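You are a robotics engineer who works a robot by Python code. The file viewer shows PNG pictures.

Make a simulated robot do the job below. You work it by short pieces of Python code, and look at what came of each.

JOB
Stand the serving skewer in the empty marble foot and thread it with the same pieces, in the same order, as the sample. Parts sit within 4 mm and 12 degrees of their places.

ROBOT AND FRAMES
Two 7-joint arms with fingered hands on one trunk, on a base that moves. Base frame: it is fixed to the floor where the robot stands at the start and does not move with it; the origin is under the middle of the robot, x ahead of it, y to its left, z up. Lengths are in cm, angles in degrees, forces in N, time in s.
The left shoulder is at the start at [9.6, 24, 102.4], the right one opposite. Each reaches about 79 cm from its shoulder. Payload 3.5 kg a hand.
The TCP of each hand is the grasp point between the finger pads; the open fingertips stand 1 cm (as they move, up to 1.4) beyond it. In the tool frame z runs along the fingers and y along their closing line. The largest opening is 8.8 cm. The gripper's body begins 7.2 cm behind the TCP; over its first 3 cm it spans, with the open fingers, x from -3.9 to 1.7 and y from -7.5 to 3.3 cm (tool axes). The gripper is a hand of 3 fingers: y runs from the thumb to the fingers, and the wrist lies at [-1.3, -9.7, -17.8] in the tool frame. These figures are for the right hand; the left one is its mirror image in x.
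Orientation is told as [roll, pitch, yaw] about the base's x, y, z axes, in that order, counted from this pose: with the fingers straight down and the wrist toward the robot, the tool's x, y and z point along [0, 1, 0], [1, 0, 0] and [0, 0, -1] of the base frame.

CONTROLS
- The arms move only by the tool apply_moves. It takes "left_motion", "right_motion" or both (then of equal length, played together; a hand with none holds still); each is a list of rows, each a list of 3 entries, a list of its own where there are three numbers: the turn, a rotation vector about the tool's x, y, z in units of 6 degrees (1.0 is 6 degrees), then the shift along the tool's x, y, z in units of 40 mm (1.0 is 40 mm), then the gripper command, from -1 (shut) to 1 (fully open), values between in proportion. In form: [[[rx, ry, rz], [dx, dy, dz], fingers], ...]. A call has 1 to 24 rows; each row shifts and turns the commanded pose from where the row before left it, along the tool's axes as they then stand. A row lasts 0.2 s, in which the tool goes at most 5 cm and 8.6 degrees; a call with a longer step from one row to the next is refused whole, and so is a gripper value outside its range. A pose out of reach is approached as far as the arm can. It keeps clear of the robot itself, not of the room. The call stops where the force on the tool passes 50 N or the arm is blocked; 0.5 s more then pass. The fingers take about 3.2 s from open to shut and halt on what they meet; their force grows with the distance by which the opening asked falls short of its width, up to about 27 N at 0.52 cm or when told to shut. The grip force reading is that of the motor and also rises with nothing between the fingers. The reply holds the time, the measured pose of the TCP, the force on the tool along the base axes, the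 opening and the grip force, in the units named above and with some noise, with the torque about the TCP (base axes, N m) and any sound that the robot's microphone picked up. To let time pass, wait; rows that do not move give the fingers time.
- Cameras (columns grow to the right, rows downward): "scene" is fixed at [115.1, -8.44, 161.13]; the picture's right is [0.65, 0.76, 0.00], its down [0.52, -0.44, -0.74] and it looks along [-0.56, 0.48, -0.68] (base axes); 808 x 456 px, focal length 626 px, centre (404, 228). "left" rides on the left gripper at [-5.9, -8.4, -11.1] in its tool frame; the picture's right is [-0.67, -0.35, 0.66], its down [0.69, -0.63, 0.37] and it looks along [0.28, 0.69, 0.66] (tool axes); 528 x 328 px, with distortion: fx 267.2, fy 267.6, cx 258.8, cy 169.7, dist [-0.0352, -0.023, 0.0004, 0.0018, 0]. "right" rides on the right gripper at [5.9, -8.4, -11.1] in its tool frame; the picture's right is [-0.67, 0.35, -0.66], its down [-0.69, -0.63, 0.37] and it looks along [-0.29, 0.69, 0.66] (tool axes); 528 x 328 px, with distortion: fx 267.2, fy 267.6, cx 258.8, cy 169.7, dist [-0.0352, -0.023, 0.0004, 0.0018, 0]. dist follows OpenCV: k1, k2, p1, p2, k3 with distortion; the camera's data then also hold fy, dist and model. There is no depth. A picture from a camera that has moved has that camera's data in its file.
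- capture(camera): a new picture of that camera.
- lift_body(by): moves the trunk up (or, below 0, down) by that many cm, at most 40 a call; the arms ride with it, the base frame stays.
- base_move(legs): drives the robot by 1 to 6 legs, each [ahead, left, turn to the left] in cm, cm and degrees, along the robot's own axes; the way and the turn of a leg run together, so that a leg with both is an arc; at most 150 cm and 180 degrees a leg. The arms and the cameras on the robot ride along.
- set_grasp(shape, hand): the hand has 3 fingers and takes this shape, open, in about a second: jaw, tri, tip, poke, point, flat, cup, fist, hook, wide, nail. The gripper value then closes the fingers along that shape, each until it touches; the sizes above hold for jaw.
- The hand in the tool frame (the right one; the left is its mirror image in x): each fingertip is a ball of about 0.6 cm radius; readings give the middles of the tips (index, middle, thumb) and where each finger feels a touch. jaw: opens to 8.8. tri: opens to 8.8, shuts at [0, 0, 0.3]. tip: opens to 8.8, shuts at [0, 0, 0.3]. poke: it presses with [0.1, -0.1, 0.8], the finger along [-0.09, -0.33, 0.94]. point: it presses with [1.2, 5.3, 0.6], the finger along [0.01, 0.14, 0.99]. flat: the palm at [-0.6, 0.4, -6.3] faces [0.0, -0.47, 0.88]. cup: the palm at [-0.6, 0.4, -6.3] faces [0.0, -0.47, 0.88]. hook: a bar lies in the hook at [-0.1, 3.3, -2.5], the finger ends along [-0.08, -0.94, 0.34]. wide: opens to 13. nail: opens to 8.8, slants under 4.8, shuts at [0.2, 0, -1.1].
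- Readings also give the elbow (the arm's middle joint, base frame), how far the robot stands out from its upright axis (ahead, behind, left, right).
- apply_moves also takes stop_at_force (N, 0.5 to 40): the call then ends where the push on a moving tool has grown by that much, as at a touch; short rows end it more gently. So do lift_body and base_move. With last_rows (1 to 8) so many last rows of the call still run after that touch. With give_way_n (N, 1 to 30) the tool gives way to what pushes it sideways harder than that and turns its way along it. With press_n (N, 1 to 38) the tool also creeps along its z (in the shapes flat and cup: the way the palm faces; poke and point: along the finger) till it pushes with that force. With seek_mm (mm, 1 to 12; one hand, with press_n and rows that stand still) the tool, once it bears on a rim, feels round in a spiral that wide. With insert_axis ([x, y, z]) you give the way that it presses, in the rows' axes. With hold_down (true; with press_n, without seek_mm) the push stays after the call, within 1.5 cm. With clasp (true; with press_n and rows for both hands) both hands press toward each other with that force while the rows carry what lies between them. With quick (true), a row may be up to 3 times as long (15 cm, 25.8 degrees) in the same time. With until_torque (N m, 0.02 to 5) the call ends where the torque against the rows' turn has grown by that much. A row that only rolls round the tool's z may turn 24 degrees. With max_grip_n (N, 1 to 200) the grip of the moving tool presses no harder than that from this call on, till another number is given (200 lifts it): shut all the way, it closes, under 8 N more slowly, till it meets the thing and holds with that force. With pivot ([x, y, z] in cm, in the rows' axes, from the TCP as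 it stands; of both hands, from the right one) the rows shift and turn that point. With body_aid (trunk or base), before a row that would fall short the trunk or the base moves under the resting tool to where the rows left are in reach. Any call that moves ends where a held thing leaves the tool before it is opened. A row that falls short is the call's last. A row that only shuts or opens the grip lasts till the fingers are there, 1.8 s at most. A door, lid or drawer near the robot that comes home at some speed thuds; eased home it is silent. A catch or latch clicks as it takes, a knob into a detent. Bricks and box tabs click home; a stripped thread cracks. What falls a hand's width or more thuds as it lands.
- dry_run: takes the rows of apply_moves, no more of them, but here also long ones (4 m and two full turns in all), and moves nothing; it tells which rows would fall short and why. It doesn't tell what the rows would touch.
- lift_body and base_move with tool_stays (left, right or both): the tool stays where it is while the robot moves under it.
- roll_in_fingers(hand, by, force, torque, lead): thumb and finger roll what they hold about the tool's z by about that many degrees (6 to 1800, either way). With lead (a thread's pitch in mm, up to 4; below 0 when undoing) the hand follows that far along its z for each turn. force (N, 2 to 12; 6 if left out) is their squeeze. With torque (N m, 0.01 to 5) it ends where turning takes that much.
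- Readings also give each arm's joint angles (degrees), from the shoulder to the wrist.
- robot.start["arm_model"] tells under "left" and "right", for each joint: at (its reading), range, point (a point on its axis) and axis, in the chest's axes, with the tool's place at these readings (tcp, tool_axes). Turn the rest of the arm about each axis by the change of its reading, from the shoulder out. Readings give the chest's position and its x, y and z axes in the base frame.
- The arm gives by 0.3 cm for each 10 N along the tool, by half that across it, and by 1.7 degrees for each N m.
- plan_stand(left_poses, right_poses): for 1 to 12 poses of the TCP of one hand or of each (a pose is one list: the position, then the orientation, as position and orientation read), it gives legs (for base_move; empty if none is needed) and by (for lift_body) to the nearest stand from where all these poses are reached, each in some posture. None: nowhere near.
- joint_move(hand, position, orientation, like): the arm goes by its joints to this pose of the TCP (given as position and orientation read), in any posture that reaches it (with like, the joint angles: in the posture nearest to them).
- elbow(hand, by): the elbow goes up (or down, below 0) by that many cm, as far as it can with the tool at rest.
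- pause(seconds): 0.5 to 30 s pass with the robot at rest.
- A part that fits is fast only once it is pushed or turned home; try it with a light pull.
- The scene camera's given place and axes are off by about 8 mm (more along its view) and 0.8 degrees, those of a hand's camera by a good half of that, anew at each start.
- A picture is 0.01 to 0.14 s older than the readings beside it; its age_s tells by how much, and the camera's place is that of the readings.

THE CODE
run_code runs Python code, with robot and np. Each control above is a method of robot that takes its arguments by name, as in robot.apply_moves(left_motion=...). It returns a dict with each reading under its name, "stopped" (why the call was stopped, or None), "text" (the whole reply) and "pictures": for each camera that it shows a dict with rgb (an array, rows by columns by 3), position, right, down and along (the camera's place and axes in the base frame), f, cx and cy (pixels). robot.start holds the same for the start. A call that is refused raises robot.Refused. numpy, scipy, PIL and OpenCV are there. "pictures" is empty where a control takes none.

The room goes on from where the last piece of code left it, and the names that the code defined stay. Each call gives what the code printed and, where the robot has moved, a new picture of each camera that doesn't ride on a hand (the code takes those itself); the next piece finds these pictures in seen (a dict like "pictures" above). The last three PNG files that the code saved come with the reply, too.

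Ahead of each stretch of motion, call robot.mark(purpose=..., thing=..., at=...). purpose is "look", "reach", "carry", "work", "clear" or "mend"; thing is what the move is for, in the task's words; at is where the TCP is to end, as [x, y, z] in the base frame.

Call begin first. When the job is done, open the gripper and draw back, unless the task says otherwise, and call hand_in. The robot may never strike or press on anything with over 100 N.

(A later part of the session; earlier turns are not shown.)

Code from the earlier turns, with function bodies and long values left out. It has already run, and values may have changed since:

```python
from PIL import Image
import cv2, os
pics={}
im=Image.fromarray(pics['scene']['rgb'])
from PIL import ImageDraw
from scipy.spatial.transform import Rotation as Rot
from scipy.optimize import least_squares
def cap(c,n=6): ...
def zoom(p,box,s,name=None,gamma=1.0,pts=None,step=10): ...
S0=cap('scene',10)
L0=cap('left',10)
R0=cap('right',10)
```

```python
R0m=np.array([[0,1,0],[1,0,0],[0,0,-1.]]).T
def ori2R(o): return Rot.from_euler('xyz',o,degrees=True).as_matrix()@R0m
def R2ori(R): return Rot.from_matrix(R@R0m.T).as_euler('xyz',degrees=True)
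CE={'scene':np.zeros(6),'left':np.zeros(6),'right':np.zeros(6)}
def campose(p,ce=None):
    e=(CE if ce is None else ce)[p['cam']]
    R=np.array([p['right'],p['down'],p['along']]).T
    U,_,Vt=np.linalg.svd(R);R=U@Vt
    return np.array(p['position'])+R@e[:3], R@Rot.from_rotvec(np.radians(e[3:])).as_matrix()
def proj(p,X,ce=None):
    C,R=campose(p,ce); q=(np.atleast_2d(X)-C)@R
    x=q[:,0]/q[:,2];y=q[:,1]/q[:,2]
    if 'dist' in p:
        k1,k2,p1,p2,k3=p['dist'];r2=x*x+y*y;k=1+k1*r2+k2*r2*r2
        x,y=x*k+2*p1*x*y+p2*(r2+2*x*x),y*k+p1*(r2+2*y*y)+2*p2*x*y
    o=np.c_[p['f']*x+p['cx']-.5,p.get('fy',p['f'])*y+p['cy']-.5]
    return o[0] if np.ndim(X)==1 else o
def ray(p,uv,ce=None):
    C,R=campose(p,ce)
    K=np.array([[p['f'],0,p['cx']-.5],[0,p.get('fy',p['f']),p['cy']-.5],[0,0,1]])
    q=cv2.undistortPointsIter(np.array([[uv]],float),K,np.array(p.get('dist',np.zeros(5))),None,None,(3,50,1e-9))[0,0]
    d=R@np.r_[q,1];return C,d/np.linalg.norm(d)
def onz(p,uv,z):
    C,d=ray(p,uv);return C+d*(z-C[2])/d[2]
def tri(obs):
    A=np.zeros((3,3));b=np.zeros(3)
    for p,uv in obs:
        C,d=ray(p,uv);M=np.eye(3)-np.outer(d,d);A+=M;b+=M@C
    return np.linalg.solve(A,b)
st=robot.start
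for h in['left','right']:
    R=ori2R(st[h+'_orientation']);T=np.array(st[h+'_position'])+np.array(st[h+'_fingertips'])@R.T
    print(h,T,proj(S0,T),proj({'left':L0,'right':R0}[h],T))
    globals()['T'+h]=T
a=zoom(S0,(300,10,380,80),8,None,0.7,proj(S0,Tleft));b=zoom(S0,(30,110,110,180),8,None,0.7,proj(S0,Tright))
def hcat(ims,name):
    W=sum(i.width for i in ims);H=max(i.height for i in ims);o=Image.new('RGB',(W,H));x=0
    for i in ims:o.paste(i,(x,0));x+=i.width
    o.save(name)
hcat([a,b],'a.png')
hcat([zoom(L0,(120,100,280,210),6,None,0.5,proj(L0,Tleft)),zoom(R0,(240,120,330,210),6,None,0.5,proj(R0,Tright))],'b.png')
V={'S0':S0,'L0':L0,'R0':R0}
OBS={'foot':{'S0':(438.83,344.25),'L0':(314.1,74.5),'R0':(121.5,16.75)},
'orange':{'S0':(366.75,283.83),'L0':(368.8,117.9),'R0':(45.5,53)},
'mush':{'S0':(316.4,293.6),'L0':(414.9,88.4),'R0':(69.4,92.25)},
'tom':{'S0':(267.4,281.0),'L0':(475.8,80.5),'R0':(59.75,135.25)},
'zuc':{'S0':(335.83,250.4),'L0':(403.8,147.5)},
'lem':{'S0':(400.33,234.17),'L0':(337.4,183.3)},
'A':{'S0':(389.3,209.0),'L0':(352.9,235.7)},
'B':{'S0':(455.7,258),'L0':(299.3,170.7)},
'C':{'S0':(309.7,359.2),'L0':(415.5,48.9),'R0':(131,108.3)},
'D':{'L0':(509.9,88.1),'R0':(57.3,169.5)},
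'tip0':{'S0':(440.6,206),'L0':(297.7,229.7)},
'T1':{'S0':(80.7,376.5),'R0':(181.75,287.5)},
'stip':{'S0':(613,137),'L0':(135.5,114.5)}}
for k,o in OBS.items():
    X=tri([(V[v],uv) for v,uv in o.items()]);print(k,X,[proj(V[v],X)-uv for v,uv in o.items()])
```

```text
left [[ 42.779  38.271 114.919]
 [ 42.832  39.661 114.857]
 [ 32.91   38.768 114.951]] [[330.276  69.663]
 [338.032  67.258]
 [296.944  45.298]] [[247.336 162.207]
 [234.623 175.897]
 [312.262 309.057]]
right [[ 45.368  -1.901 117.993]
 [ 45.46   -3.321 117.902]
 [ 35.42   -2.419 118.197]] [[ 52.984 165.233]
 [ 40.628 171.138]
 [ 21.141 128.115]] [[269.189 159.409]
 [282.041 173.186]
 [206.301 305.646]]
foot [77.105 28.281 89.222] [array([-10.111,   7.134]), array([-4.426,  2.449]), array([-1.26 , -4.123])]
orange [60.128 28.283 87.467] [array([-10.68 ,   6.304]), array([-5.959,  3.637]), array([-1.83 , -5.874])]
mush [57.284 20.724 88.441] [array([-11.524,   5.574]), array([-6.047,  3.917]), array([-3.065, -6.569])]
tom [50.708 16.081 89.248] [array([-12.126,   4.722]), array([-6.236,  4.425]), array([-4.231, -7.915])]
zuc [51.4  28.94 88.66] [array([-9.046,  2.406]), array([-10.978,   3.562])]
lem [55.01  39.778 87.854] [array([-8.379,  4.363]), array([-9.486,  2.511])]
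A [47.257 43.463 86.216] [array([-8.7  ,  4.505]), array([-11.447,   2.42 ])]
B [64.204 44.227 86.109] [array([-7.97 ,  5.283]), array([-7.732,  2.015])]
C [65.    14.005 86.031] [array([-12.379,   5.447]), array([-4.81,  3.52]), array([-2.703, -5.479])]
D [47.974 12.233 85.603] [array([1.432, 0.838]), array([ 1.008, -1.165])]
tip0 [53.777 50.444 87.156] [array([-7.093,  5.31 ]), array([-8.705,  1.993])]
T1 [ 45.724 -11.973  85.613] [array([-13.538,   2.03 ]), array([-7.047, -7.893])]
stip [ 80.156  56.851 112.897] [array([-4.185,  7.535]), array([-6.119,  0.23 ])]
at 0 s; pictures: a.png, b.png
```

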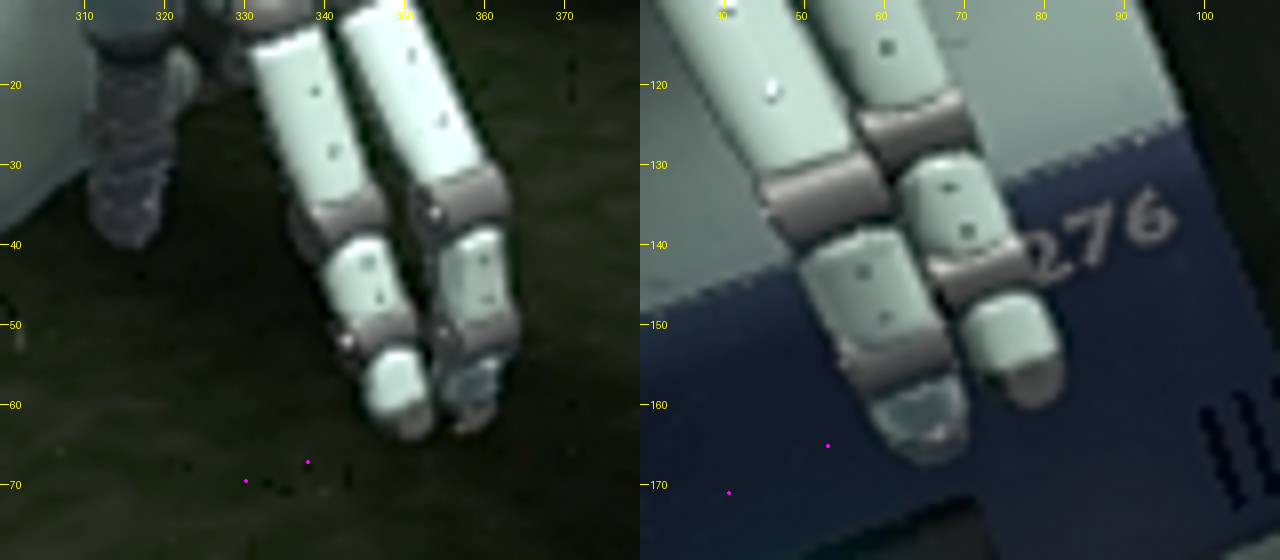

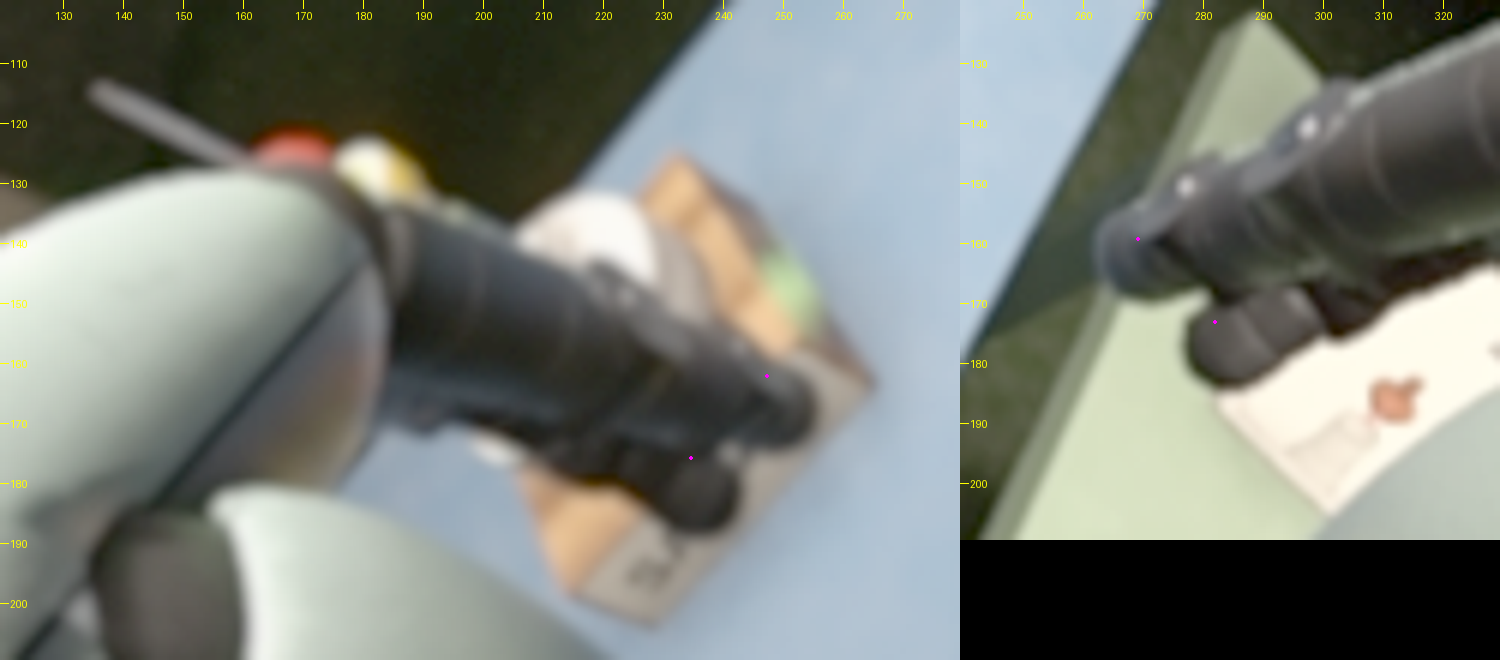

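```python
KN=[('S0',Tleft[0],(349.5,60),1.0),('S0',Tleft[1],(357.5,59),1.0),('S0',Tleft[2],(315,36.5),1.0),('S0',Tright[0],(77.3,154.7),1.0),('S0',Tright[1],(65,161.8),1.0),
('L0',Tleft[0],(248,167),1.5),('L0',Tleft[1],(235.5,181.5),1.5),('R0',Tright[0],(270,161.5),1.5),('R0',Tright[1],(284.5,176.5),1.5)]
P={}
SIG={}
def BA(verbose=True,flat=('A','B','C','D')):
    names=list(OBS)
    X0=[tri([(V[v],uv) for v,uv in OBS[k].items()]) for k in names]
    x0=np.r_[CE['scene'],CE['left'],CE['right'],np.ravel(X0)]
    def res(x):
        ce={'scene':x[:6],'left':x[6:12],'right':x[12:18]};X=x[18:].reshape(-1,3);r=[]
        for k,Xk in zip(names,X):
            for v,uv in OBS[k].items(): r+=list((proj(V[v],Xk,ce)-uv)/SIG.get(k,0.7 if k[0].isupper() or 'tip' in k else 0.35))
        for v,Xk,uv,s in KN: r+=list((proj(V[v],Xk,ce)-uv)/s)
        r+=list(x[:6]/np.array([.8,.8,1.2,.8,.8,.8]))+list(x[6:18]/.45)
        z=np.array([X[names.index(k),2] for k in flat]);r+=list((z-z.mean())/0.03)
        return np.array(r)
    s=least_squares(res,x0,loss='soft_l1',f_scale=2);x=s.x
    cov=np.linalg.inv(s.jac.T@s.jac);sd=np.sqrt(np.diag(cov))
    CE.update({'scene':x[:6],'left':x[6:12],'right':x[12:18]})
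    print('cost',s.cost,CE,sd[:18])
    for i,k in enumerate(names):
        P[k]=x[18+3*i:21+3*i]
        if verbose: print(k,P[k],sd[18+3*i:21+3*i].round(2),{v:(proj(V[v],P[k])-uv).round(1).tolist() for v,uv in OBS[k].items()})
    if verbose: print([(v,(proj(V[v],Xk)-uv).round(1).tolist()) for v,Xk,uv,s in KN])
BA()
```

```text
cost 7.012835027753357 {'scene': array([-0.791,  0.442, -0.118, -0.539, -1.203, -0.143]), 'left': array([-0.053, -0.359, -0.123, -0.031,  0.067,  0.097]), 'right': array([-0.086, -0.176,  0.727,  0.053,  0.062,  0.164])} [0.497 0.406 0.267 0.236 0.293 0.201 0.121 0.126 0.151 0.314 0.259 0.213 0.131 0.107 0.211 0.26  0.298 0.225]
foot [76.698 27.078 89.368] [0.18 0.17 0.22] {'S0': [-0.0, -0.0], 'L0': [-0.0, 0.0], 'R0': [0.0, 0.0]}
orange [59.941 26.957 87.621] [0.16 0.13 0.19] {'S0': [-0.0, 0.0], 'L0': [-0.0, -0.0], 'R0': [-0.0, 0.0]}
mush [57.246 19.459 88.468] [0.15 0.11 0.17] {'S0': [0.0, -0.0], 'L0': [-0.0, -0.0], 'R0': [-0.0, 0.0]}
tom [50.798 14.793 89.153] [0.15 0.1  0.16] {'S0': [0.1, -0.0], 'L0': [0.0, -0.0], 'R0': [0.0, 0.0]}
zuc [51.174 27.231 88.098] [0.15 0.11 0.17] {'S0': [0.1, -0.0], 'L0': [0.1, -0.0]}
lem [54.548 38.097 87.58 ] [0.15 0.15 0.19] {'S0': [0.0, -0.0], 'L0': [0.0, -0.0]}
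A [46.762 41.683 85.965] [0.18 0.18 0.2 ] {'S0': [-0.5, -0.0], 'L0': [-0.4, -0.0]}
B [63.588 42.547 85.967] [0.19 0.21 0.2 ] {'S0': [-0.1, 0.1], 'L0': [-0.1, 0.1]}
C [65.009 12.829 85.969] [0.19 0.13 0.2 ] {'S0': [-0.2, 0.1], 'L0': [-0.1, 0.5], 'R0': [0.3, 0.0]}
D [48.181 12.058 85.966] [0.16 0.13 0.2 ] {'L0': [0.1, 0.0], 'R0': [0.0, -0.1]}
tip0 [53.139 48.564 87.144] [0.19 0.21 0.24] {'S0': [0.4, -0.3], 'L0': [0.4, -0.1]}
T1 [ 46.06  -13.645  85.126] [0.22 0.16 0.23] {'S0': [-0.3, 0.0], 'R0': [-0.3, -0.3]}
stip [ 78.785  55.207 112.62 ] [0.19 0.22 0.22] {'S0': [-0.0, 0.0], 'L0': [-0.0, 0.0]}
[('S0', [-0.3, 0.8]), ('S0', [-0.6, -0.6]), ('S0', [0.7, 0.2]), ('S0', [-0.1, 0.7]), ('S0', [0.2, -0.6]), ('L0', [-0.1, 0.4]), ('L0', [-0.3, -0.6]), ('R0', [0.6, 0.4]), ('R0', [-0.5, -0.4])]
at 0 s; pictures: none, as the robot has not moved
```

```python
zs=87.14
for n,uv in dict(tip=(440.6,206),guard=(497.3,170.8),gripend=(509.5,163.8),pegend=(517.3,158.7),mid=(480,181.2)).items(): print(n,onz(S0,uv,zs))
zt=85.35
for n,uv in dict(r1=(452.5,191),r2=(475.7,206.3),r3=(516,179.5),tA=(517.5,122),tB=(769,257.5),b1=(516.5,274),b2=(587,324)).items(): print(n,onz(S0,uv,zt))
def circ(c,r,n=60,ax=(0,0,1)):
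    ax=np.array(ax,float);ax/=np.linalg.norm(ax);u=np.cross(ax,[1,0,0] if abs(ax[0])<.9 else [0,1,0]);u/=np.linalg.norm(u);v=np.cross(ax,u)
    t=np.linspace(0,2*np.pi,n,endpoint=False)[:,None];return np.array(c)+r*(np.cos(t)*u+np.sin(t)*v)
for k,(u0,u1,v) in dict(zuc=(322.7,349.3,250.4),lem=(384.5,416.5,234.3),mush=(303.3,330,295),tom=(257.3,280.2,286.5),orange=(348.3,385,284),foot=(398.8,479.2,346)).items():
    C,R=campose(S0);d=(P[k]-C)@R[:,2];print(k,(u1-u0)*d/S0['f'])
# sample heights
ax=P['stip']
pts=[proj(S0,np.r_[ax[:2],z]) for z in np.arange(89,114,1)]
for z in np.arange(89,114,1):print(z,proj(S0,np.r_[ax[:2],z]))
zoom(S0,(510,125,660,330),6,'a.png',0.6,pts)
tp=onz(S0,(440.6,206),zs);pe=onz(S0,(517.3,158.7),zs);d=(pe-tp)/np.linalg.norm(pe-tp);print(d,np.linalg.norm(pe-tp))
pts=np.vstack([circ(tp+d*s,r,40,d) for s,r in[(15.0,1.3),(15.3,1.3),(19.2,.8),(21.8,.45)]])
zoom(S0,(480,145,530,195),22,'b.png',0.7,proj(S0,pts))
```

```text
tip [53.148 48.472 87.14 ]
guard [52.482 63.49  87.14 ]
gripend [52.453 66.846 87.14 ]
pegend [52.296 69.185 87.14 ]
mid [52.622 58.777 87.14 ]
r1 [49.888 54.435 85.35 ]
r2 [55.834 54.725 85.35 ]
r3 [55.172 66.055 85.35 ]
tA [41.81  80.691 85.35 ]
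tB [96.45  82.974 85.35 ]
b1 [72.183 48.131 85.35 ]
b2 [86.046 48.77  85.35 ]
zuc 4.362495008817426
lem 5.420441154333719
mush 4.06956820903597
tom 3.530238530918214
orange 5.737420316449372
foot 11.194745572147363
89 [580.729 260.788]
90 [581.88  256.371]
91 [583.048 251.893]
92 [584.232 247.351]
93 [585.432 242.745]
94 [586.65  238.073]
95 [587.885 233.334]
96 [589.138 228.526]
97 [590.41  223.648]
98 [591.7   218.698]
99 [593.009 213.675]
100 [594.338 208.577]
101 [595.687 203.402]
102 [597.056 198.149]
103 [598.446 192.816]
104 [599.858 187.401]
105 [601.291 181.902]
106 [602.747 176.317]
107 [604.226 170.644]
108 [605.728 164.881]
109 [607.254 159.026]
110 [608.805 153.076]
111 [610.381 147.03 ]
112 [611.983 140.884]
113 [613.611 134.637]
[-0.041  0.999  0.   ] 20.730374341591602
at 0 s; pictures: a.png, b.png
```

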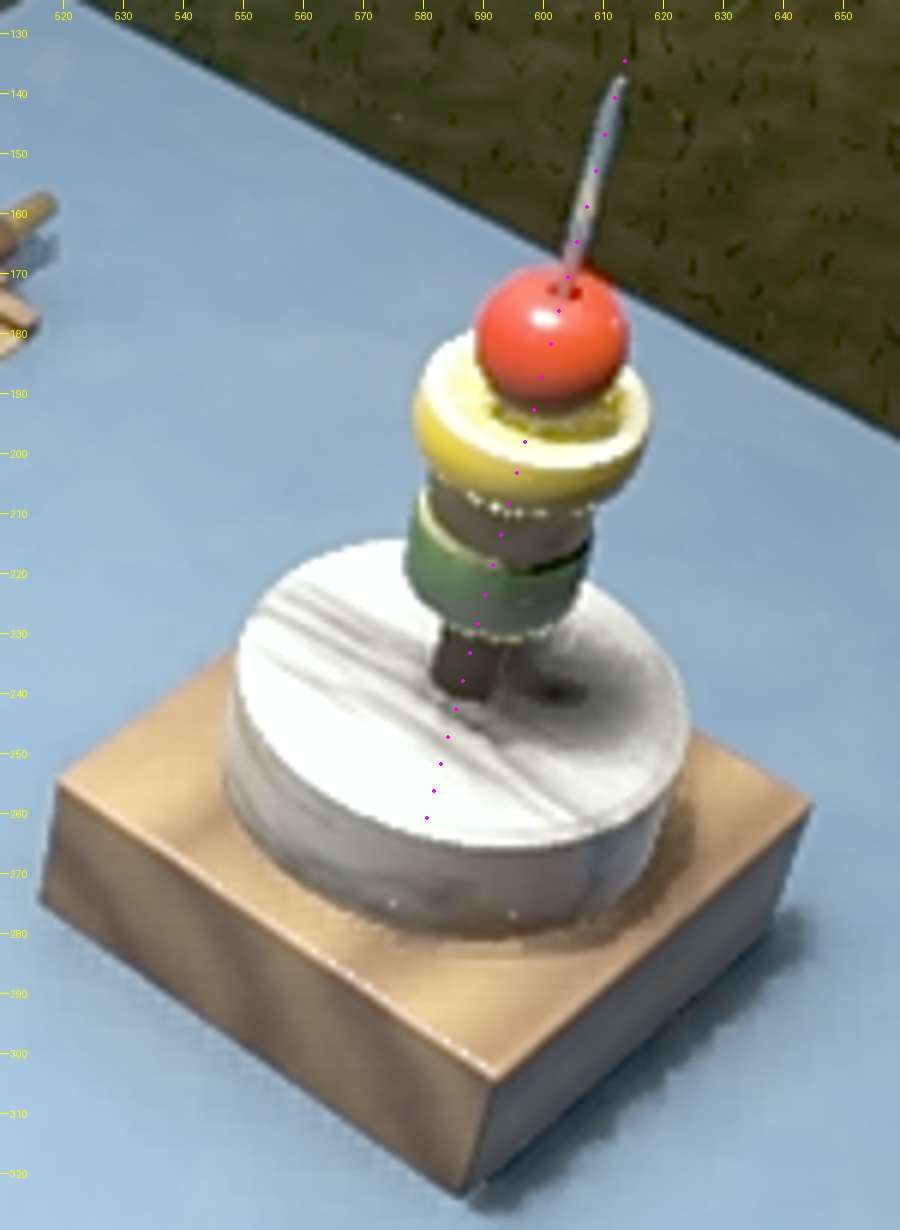

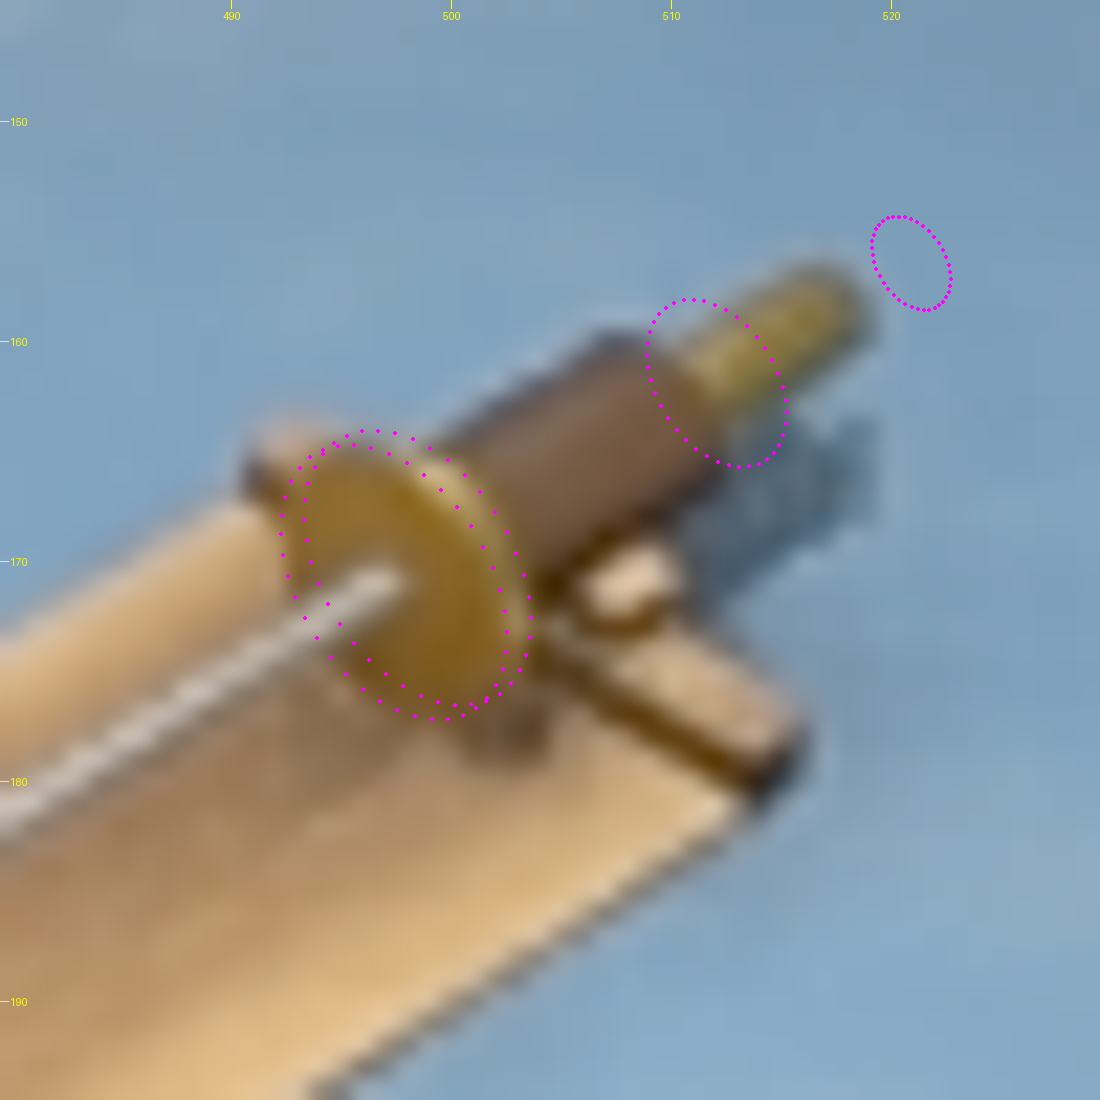

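```python
from scipy.spatial.transform import Slerp, RotationSpline
from scipy.interpolate import PchipInterpolator
ST=dict(robot.start)
def pose(h='left'): return np.array(ST[h+'_position'],float),ori2R(ST[h+'_orientation'])
def gcmd(w): return float(np.clip(w/4.4-1,-1,1))
def rows_from(ps,Rs,gs,p0,Rp):
    rows=[]
    for p,R,g in zip(ps,Rs,gs):
        rv=np.degrees(Rot.from_matrix(Rp.T@R).as_rotvec())/6; dp=Rp.T@(p-p0)/4
        rows.append([rv.tolist(),dp.tolist(),float(g)]);p0,Rp=p,R
    return rows
def path(wps,start=None,ease=True):
    # wps: (pos, ori, grip command, rows); smooth through the waypoints
    p0,Rs0=pose() if start is None else start
    t=np.r_[0,np.cumsum([w[3] for w in wps])].astype(float)
    Y=np.array([np.r_[p0,R2ori(Rs0)]]+[np.r_[w[0],w[1]] for w in wps],float)
    f=PchipInterpolator(np.r_[-1,t,t[-1]+1],np.vstack([Y[0],Y,Y[-1]])) if ease else (lambda s:np.array([np.interp(s,t,Y[:,j]) for j in range(6)]).T)
    Q=f(np.arange(1,int(t[-1])+1));gs=sum([[w[2]]*w[3] for w in wps],[])
    rows=rows_from(Q[:,:3],[ori2R(q) for q in Q[:,3:]],gs,p0,Rs0)
    path.Q=Q
    path.mx=(max(np.linalg.norm(r[1])*4 for r in rows),max(np.linalg.norm(r[0])*6 for r in rows))
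    return rows
def show(r):
    print({k:v for k,v in r.items() if k not in('pictures','text','chest axes') and not k.startswith('right')})
def go(wps,ease=True,**kw):
    global ST
    r=robot.apply_moves(left_motion=path(wps,ease=ease),**kw);ST=r;show(r);return r
AM=robot.start['arm_model']['left']
def fk(q,S=None):
    S=S or ST
    R=np.eye(3);t=np.zeros(3);pts=[]
    for a,p,ax,qq in zip(AM['at'],AM['point'],AM['axis'],q):
        pts.append(R@p+t)
        Rj=Rot.from_rotvec(np.radians(qq-a)*np.array(ax)).as_matrix()
        t=t+R@(np.array(p)-Rj@p);R=R@Rj
    Cc=np.array(S['chest position']);Rc=np.array(S['chest axes']).T
    return Cc+Rc@(R@AM['tcp']+t),Rc@R@np.array(AM['tool_axes']).T,np.array(pts)@Rc.T+Cc
def ik(p,o,q0):
    Rt=ori2R(o);lo,hi=np.array(AM['range']).T
    def res(q):
        a,b,_=fk(q);return np.r_[a-p,np.degrees(Rot.from_matrix(b.T@Rt).as_rotvec())*.5,(q-q0)*.003]
    s=least_squares(res,np.clip(q0,lo+.01,hi-.01),bounds=(lo,hi));return s.x,np.linalg.norm(s.fun[:6])
W=[((52.6,59.5,93),(10,0,2.3),0,4),((52.6,60.5,87.3),(10,0,2.3),0,1),((55,57,97),(0,0,4),0,2),((76.7,27.1,101),(-80,0,25),0,6),((76.7,27.1,95.7),(-80,0,25),0,1),((70,36,100),(-70,0,25),0,1),((51.2,27.2,87.2),(-35,0,20),0,3),((76.7,27.1,111),(-35,0,25),0,3),((76.7,27.1,94),(-35,0,25),0,2)]
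rows=path(W,ease=False)
print(robot.dry_run(left_motion=rows))
q=np.array(ST['left_joint angles'])
for Q in path.Q:
    q,e=ik(Q[:3],Q[3:],q);pts=fk(q)[2];print(Q.round(0),q.round(0),round(e,2),pts[3].round(0),pts[5].round(0))
```

```text
{'stopped': None, 'text': 'every row is in reach\nleft fingertips at the last pose, as now bent (base frame): [[81.3, 28.7, 94.3], [80.9, 29.7, 93.4], [72.1, 24.9, 94.1]]', 'every row is in reach': '', 'left fingertips at the last pose, as now bent (base frame)': [[81.3, 28.7, 94.3], [80.9, 29.7, 93.4], [72.1, 24.9, 94.1]], 'pictures': {}}
[ 42.  44. 110.   2.  -0.   0.] [   4.   97.   59.  108.  137. -123.   66.] 0.0 [ 13.  54. 108.] [ 32.  44. 127.]
[ 45.  49. 104.   5.  -0.   1.] [   8.   91.   47.  104.  122. -113.   51.] 0.0 [ 13.  54. 104.] [ 36.  49. 122.]
[49. 54. 99.  7. -0.  2.] [  15.   86.   33.   96.  109. -103.   37.] 0.0 [ 15.  54. 102.] [ 39.  53. 116.]
[53. 60. 93. 10.  0.  2.] [ 26.  80.  21.  84.  96. -96.  23.] 0.0 [17. 53. 98.] [ 43.  57. 111.]
[53. 60. 87. 10.  0.  2.] [ 22.  74.  21.  84.  90. -90.  18.] 0.0 [17. 53. 95.] [ 43.  58. 105.]
[54. 59. 92.  5.  0.  3.] [ 30.  79.  18.  81.  98. -95.  24.] 0.0 [19. 53. 98.] [ 44.  58. 110.]
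[55. 57. 97.  0.  0.  4.] [  41.   83.   12.   76.  106. -101.   30.] 0.0 [ 21.  52. 101.] [ 45.  58. 115.]
[ 59.  52.  98. -13.   0.   8.] [  51.   78.    5.   73.  109. -102.   40.] 0.0 [ 24.  51. 100.] [ 48.  56. 115.]
[ 62.  47.  98. -27.   0.  11.] [ 57.  73.   2.  71. 110. -98.  49.] 0.0 [27. 50. 99.] [ 51.  54. 114.]
[ 66.  42.  99. -40.   0.  14.] [ 60.  67.   1.  71. 108. -90.  56.] 0.0 [29. 48. 97.] [ 53.  52. 112.]
[ 69.  37. 100. -53.   0.  18.] [ 61.  60.   2.  71. 103. -80.  62.] 0.0 [31. 46. 95.] [ 56.  48. 109.]
[ 73.  32. 100. -67.   0.  22.] [ 62.  51.   2.  72.  95. -67.  66.] 0.0 [33. 43. 93.] [ 58.  44. 106.]
[ 77.  27. 101. -80.   0.  25.] [ 64.  42.   3.  70.  86. -53.  67.] 0.0 [35. 39. 90.] [ 60.  39. 103.]
[ 77.  27.  96. -80.   0.  25.] [ 59.  38.   4.  69.  87. -49.  59.] 0.0 [33. 38. 88.] [60. 39. 98.]
[ 70.  36. 100. -70.   0.  25.] [ 52.  55.   8.  79.  97. -64.  68.] 0.0 [29. 45. 91.] [ 54.  47. 105.]
[ 64.  33.  96. -58.   0.  23.] [ 40.  60.   8.  98.  91. -68.  79.] 0.0 [24. 48. 90.] [ 49.  44. 104.]
[ 57.  30.  91. -47.   0.  22.] [ 30.  63.   8. 115.  85. -73.  88.] 0.0 [20. 50. 90.] [ 43.  39. 103.]
[ 51.  27.  87. -35.   0.  20.] [ 23.  66.   5. 130.  79. -81.  99.] 0.0 [17. 51. 90.] [ 38.  34. 101.]
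[ 60.  27.  95. -35.   0.  22.] [ 50.  66.  -6. 112.  88. -91. 100.] 0.0 [26. 48. 94.] [ 47.  34. 109.]
[ 68.  27. 103. -35.   0.  23.] [  75.   58.  -13.   87.   90. -100.   94.] 0.0 [34. 43. 99.] [ 55.  34. 117.]
[ 77.  27. 111. -35.   0.  25.] [102.  47. -20.  47.  81. -96.  75.] 0.0 [ 40.  35. 108.] [ 63.  33. 125.]
[ 77.  27. 102. -35.   0.  25.] [ 88.  48. -19.  60.  79. -89.  78.] 0.0 [ 39.  37. 102.] [ 63.  33. 116.]
[ 77.  27.  94. -35.   0.  25.] [ 77.  47. -19.  65.  74. -80.  76.] 0.0 [37. 38. 97.] [ 63.  33. 108.]
at 0 s; pictures: scene
```

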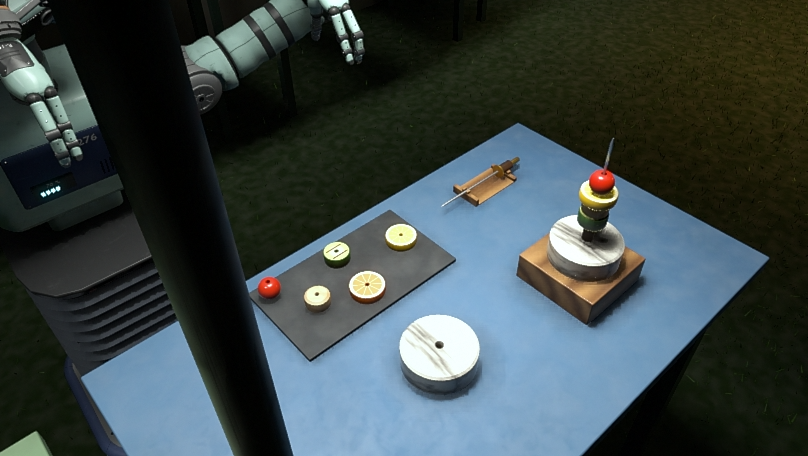

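```python
robot.mark(purpose='reach',thing='serving skewer',at=[52.6,60.3,87.3])
r=go([((52.6,59.3,93),(10,0,2.3),gcmd(3.0),12)])
S1=cap('scene');L1=cap('left');V.update(S1=S1,L1=L1)
def tips():
    p,R=pose();return p+np.array(ST['left_fingertips'])@R.T
T1=tips();print(T1)
zoom(L1,(0,0,528,328),3,'a.png',0.7,proj(L1,np.vstack([T1,[P[k] for k in P],[tp+d*s for s in(5,10,15,18.3,20.7)]])),step=20)
zoom(S1,(420,90,550,220),9,'b.png',0.7,proj(S1,T1))
```

```text
{'stopped': None, 'time_s': 3.6, 'left_position': [52.61, 59.42, 93.33], 'left_orientation': [9.9, 0.2, 2.2], 'left_ft_force': [-0.2, 0.0, -0.7], 'left_ft_torque': [0.01, 0.01, 0.0], 'left_grip_width': 3.09, 'left_finger_force': 0.1, 'left_shape': 'jaw', 'left_fingertips': [[-0.5, 2.1, 0.41], [0.86, 2.09, 0.34], [0.0, -2.21, 0.18]], 'left_joint angles': [19.9, 86.3, 19.8, 85.2, 100.4, -88.9, 23.5], 'left_elbow': [16.02, 53.47, 101.27], "left joints allow a turn about the tool's z of": [80.0, -100.0], 'trunk travel left (down, up)': [-12.2, 33.3], 'robot x, y, heading': [0.04, -0.05, 0.0], 'stands out': [57.7, 23.8, 62.5, 37.2], 'chest position': [6.13, 0.03, 103.63]}
[[54.723 59.079 92.833]
 [54.663 60.405 93.136]
 [50.4   59.366 93.16 ]]
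at 4 s; pictures: scene, a.png, b.png
```

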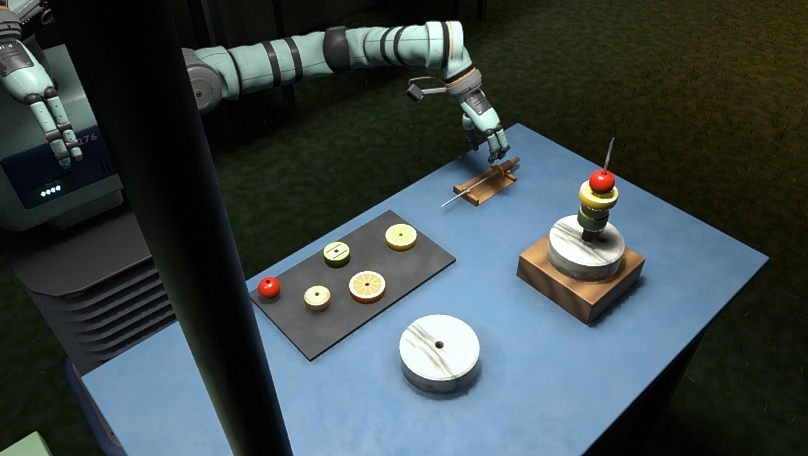

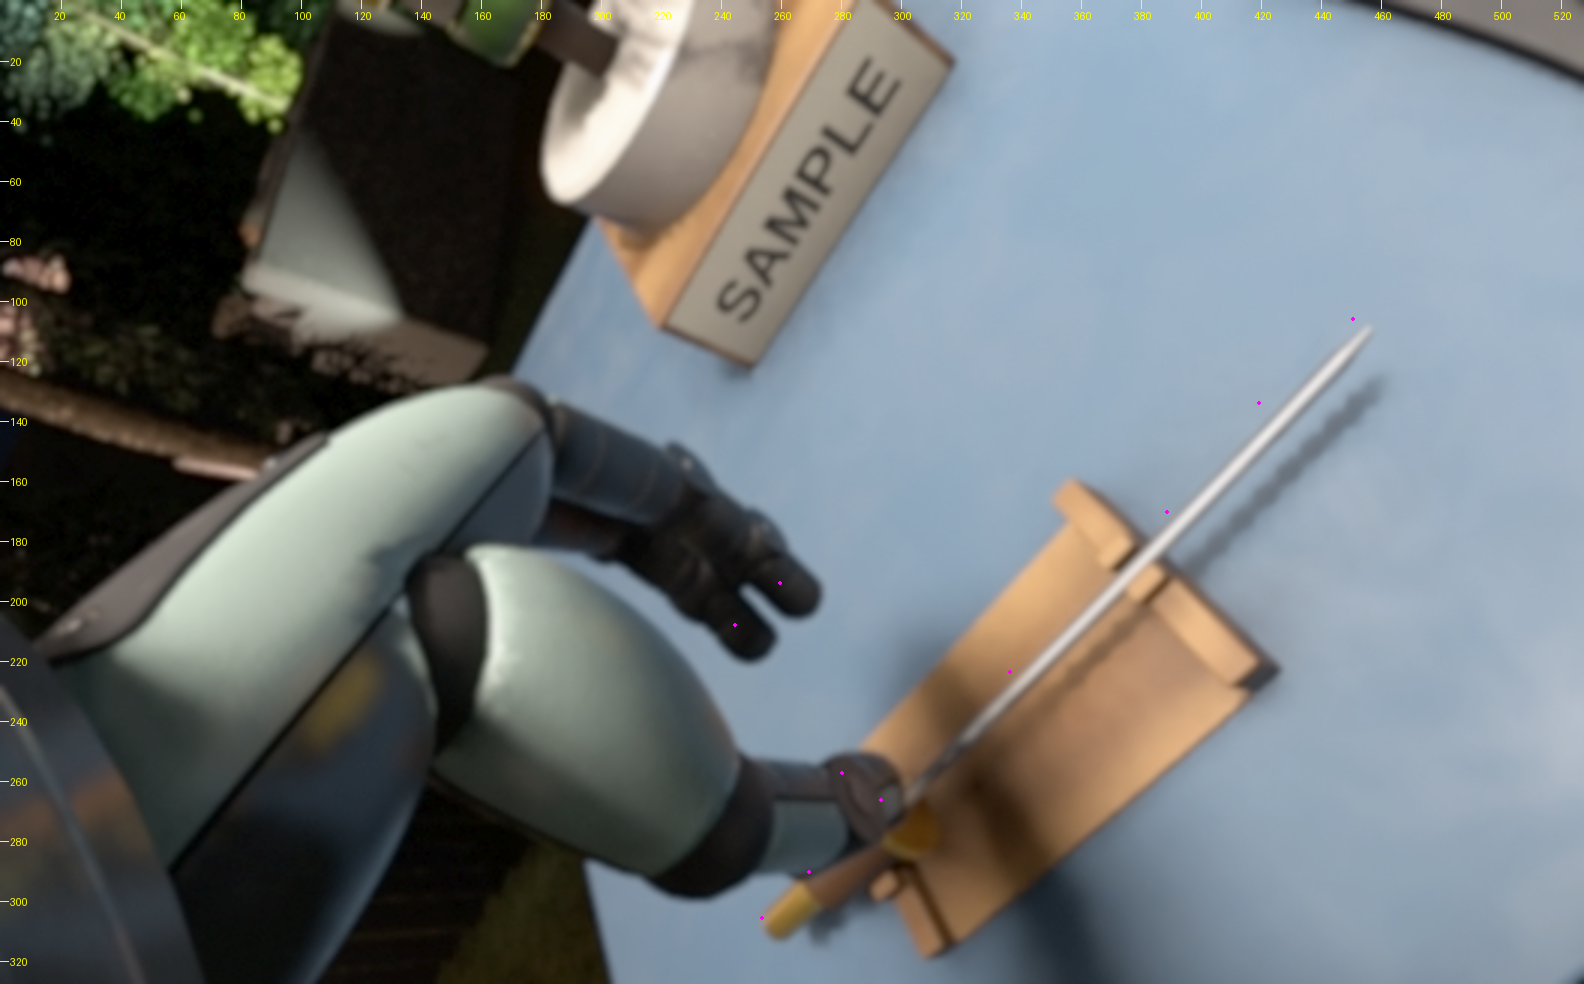

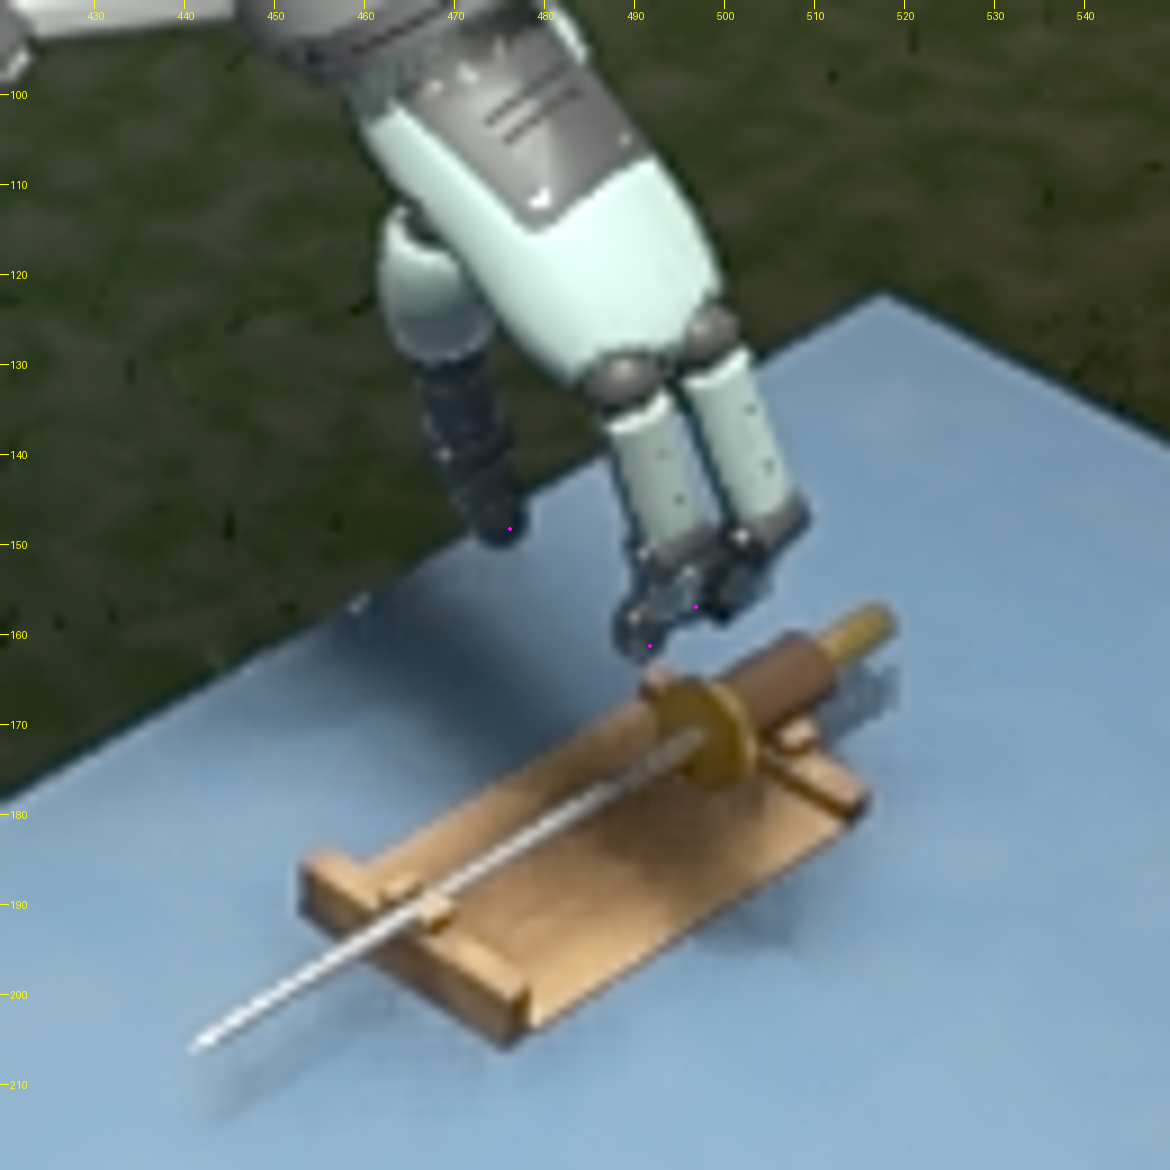

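```python
def rawcam(p):
    R=np.array([p['right'],p['down'],p['along']]).T;U,_,Vt=np.linalg.svd(R);return np.array(p['position']),U@Vt
Cc,Rc=rawcam(L0);Rt=ori2R(st['left_orientation']);MC=Rt.T@(Cc-st['left_position']);MR=Rt.T@Rc;print(MC,MR.T)
def toolfrom(p):
    C,R=rawcam(p);Rt=R@MR.T;return C-Rt@MC,Rt
pp,RR=toolfrom(L1);print(pp,R2ori(RR))
for i in range(3):
    p=robot.capture(camera='left')['pictures']['left'];print(p['position'],p['along'],p['age_s'])
zoom(L1,(340,90,470,245),8,'a.png',0.8)
zoom(L1,(220,170,345,328),8,'b.png',0.6)
zoom(L1,(100,0,330,130),6,'c.png',0.6)
```

```text
[ -5.884  -8.27  -11.184] [[-0.669 -0.348  0.656]
 [ 0.685 -0.631  0.364]
 [ 0.287  0.694  0.661]]
[52.276 59.295 93.112] [9.776 0.314 2.111]
[ 44.35  51.3  103.18] [ 0.675  0.42  -0.606] 0.016
[ 44.35  51.3  103.18] [ 0.675  0.42  -0.606] 0.016
[ 44.35  51.3  103.18] [ 0.675  0.42  -0.606] 0.016
at 4 s; pictures: a.png, b.png, c.png
```

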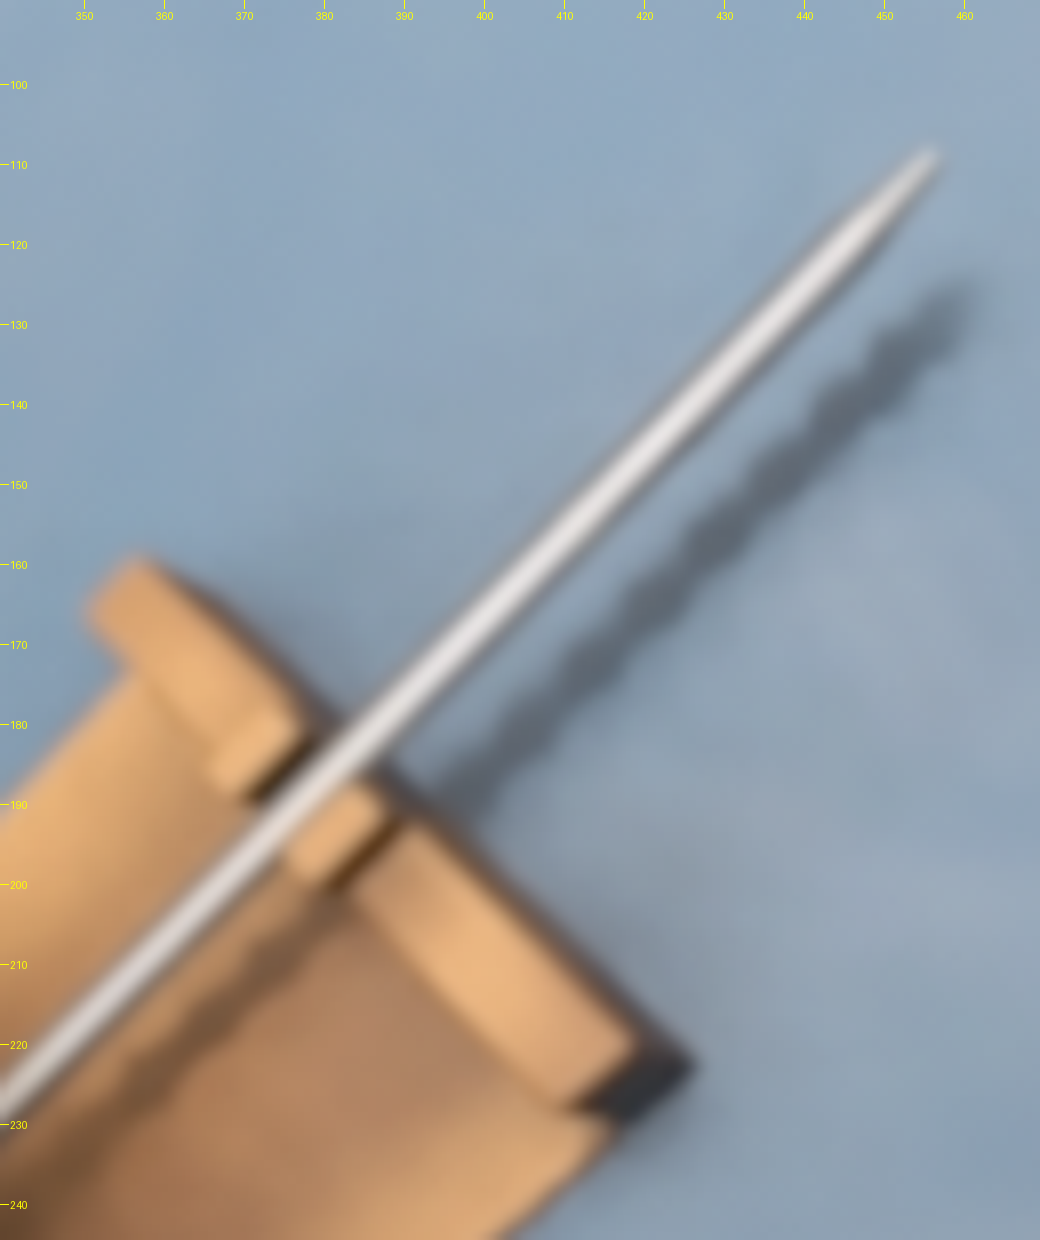

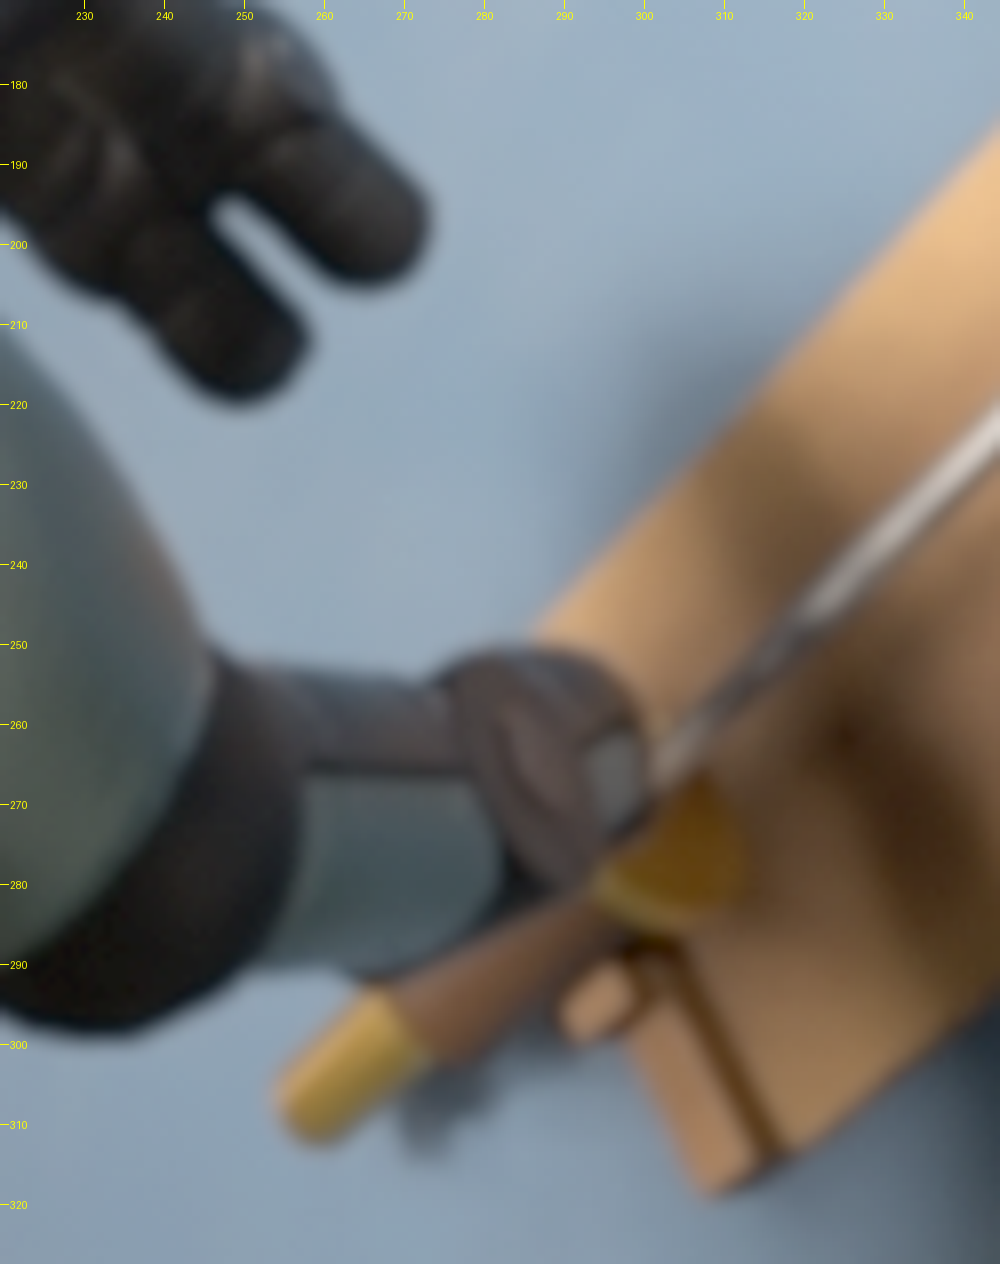

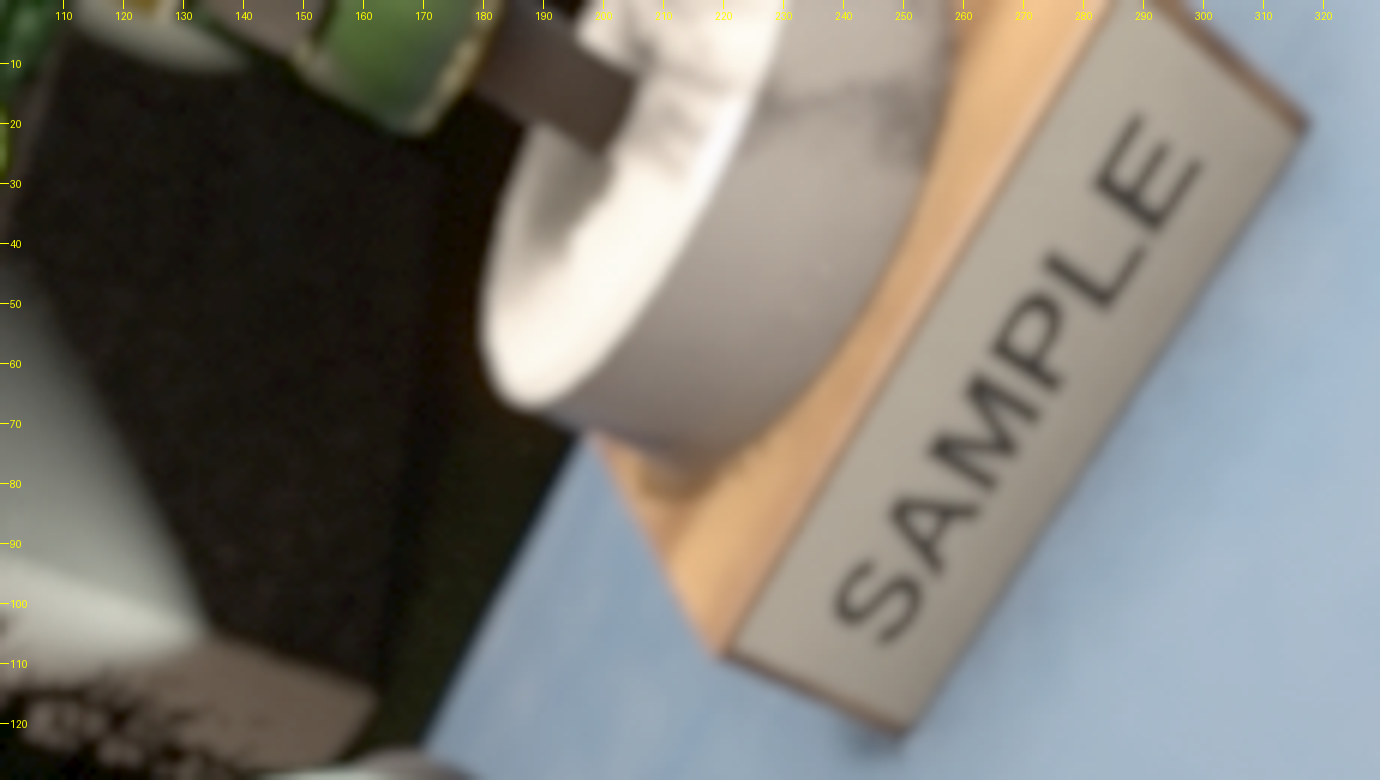

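```python
r=robot.pause(seconds=0.5);show(r);ST=r
MC=np.array([-5.9,-8.4,-11.1])
L1b=cap('left');pp,RR=toolfrom(L1b);print(pp,R2ori(RR),L1b['position'])
print(np.abs(L1b['rgb'].astype(float)-L1['rgb']).mean())
g=lambda p:cv2.cvtColor(p['rgb'],cv2.COLOR_RGB2GRAY).astype(np.float32)
print(cv2.phaseCorrelate(g(L1)[90:260,330:480].copy(),g(L1b)[90:260,330:480].copy()))
print(r['right_position'],r['right_orientation'])
```

```text
{'stopped': None, 'time_s': 4.1, 'left_position': [52.62, 59.43, 93.31], 'left_orientation': [9.9, 0.3, 2.2], 'left_ft_force': [0.6, -0.2, 0.5], 'left_mean force': [-0.08, 0.05, 0.05], 'left_ft_torque': [0.01, 0.02, -0.02], 'left_grip_width': 3.09, 'left_finger_force': 0.0, 'left_shape': 'jaw', 'left_fingertips': [[-0.5, 2.1, 0.41], [0.86, 2.09, 0.34], [0.0, -2.21, 0.18]], 'left_joint angles': [19.9, 86.3, 19.7, 85.2, 100.4, -88.9, 23.5], 'left_elbow': [16.02, 53.47, 101.27], 'trunk travel left (down, up)': [-12.2, 33.3], 'robot x, y, heading': [0.04, -0.05, 0.0], 'stands out': [57.7, 23.8, 62.5, 37.2], 'chest position': [6.14, 0.03, 103.62]}
[52.421 59.309 93.182] [9.774 0.35  2.101] [ 44.37  51.31 103.17]
2.8748594943335797
((-0.059943054846897326, -0.03854725123441938), 1.0054752920645256)
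[40.41, -2.46, 118.2] [-0.1, 0.3, 0.1]
at 4 s; pictures: scene
```

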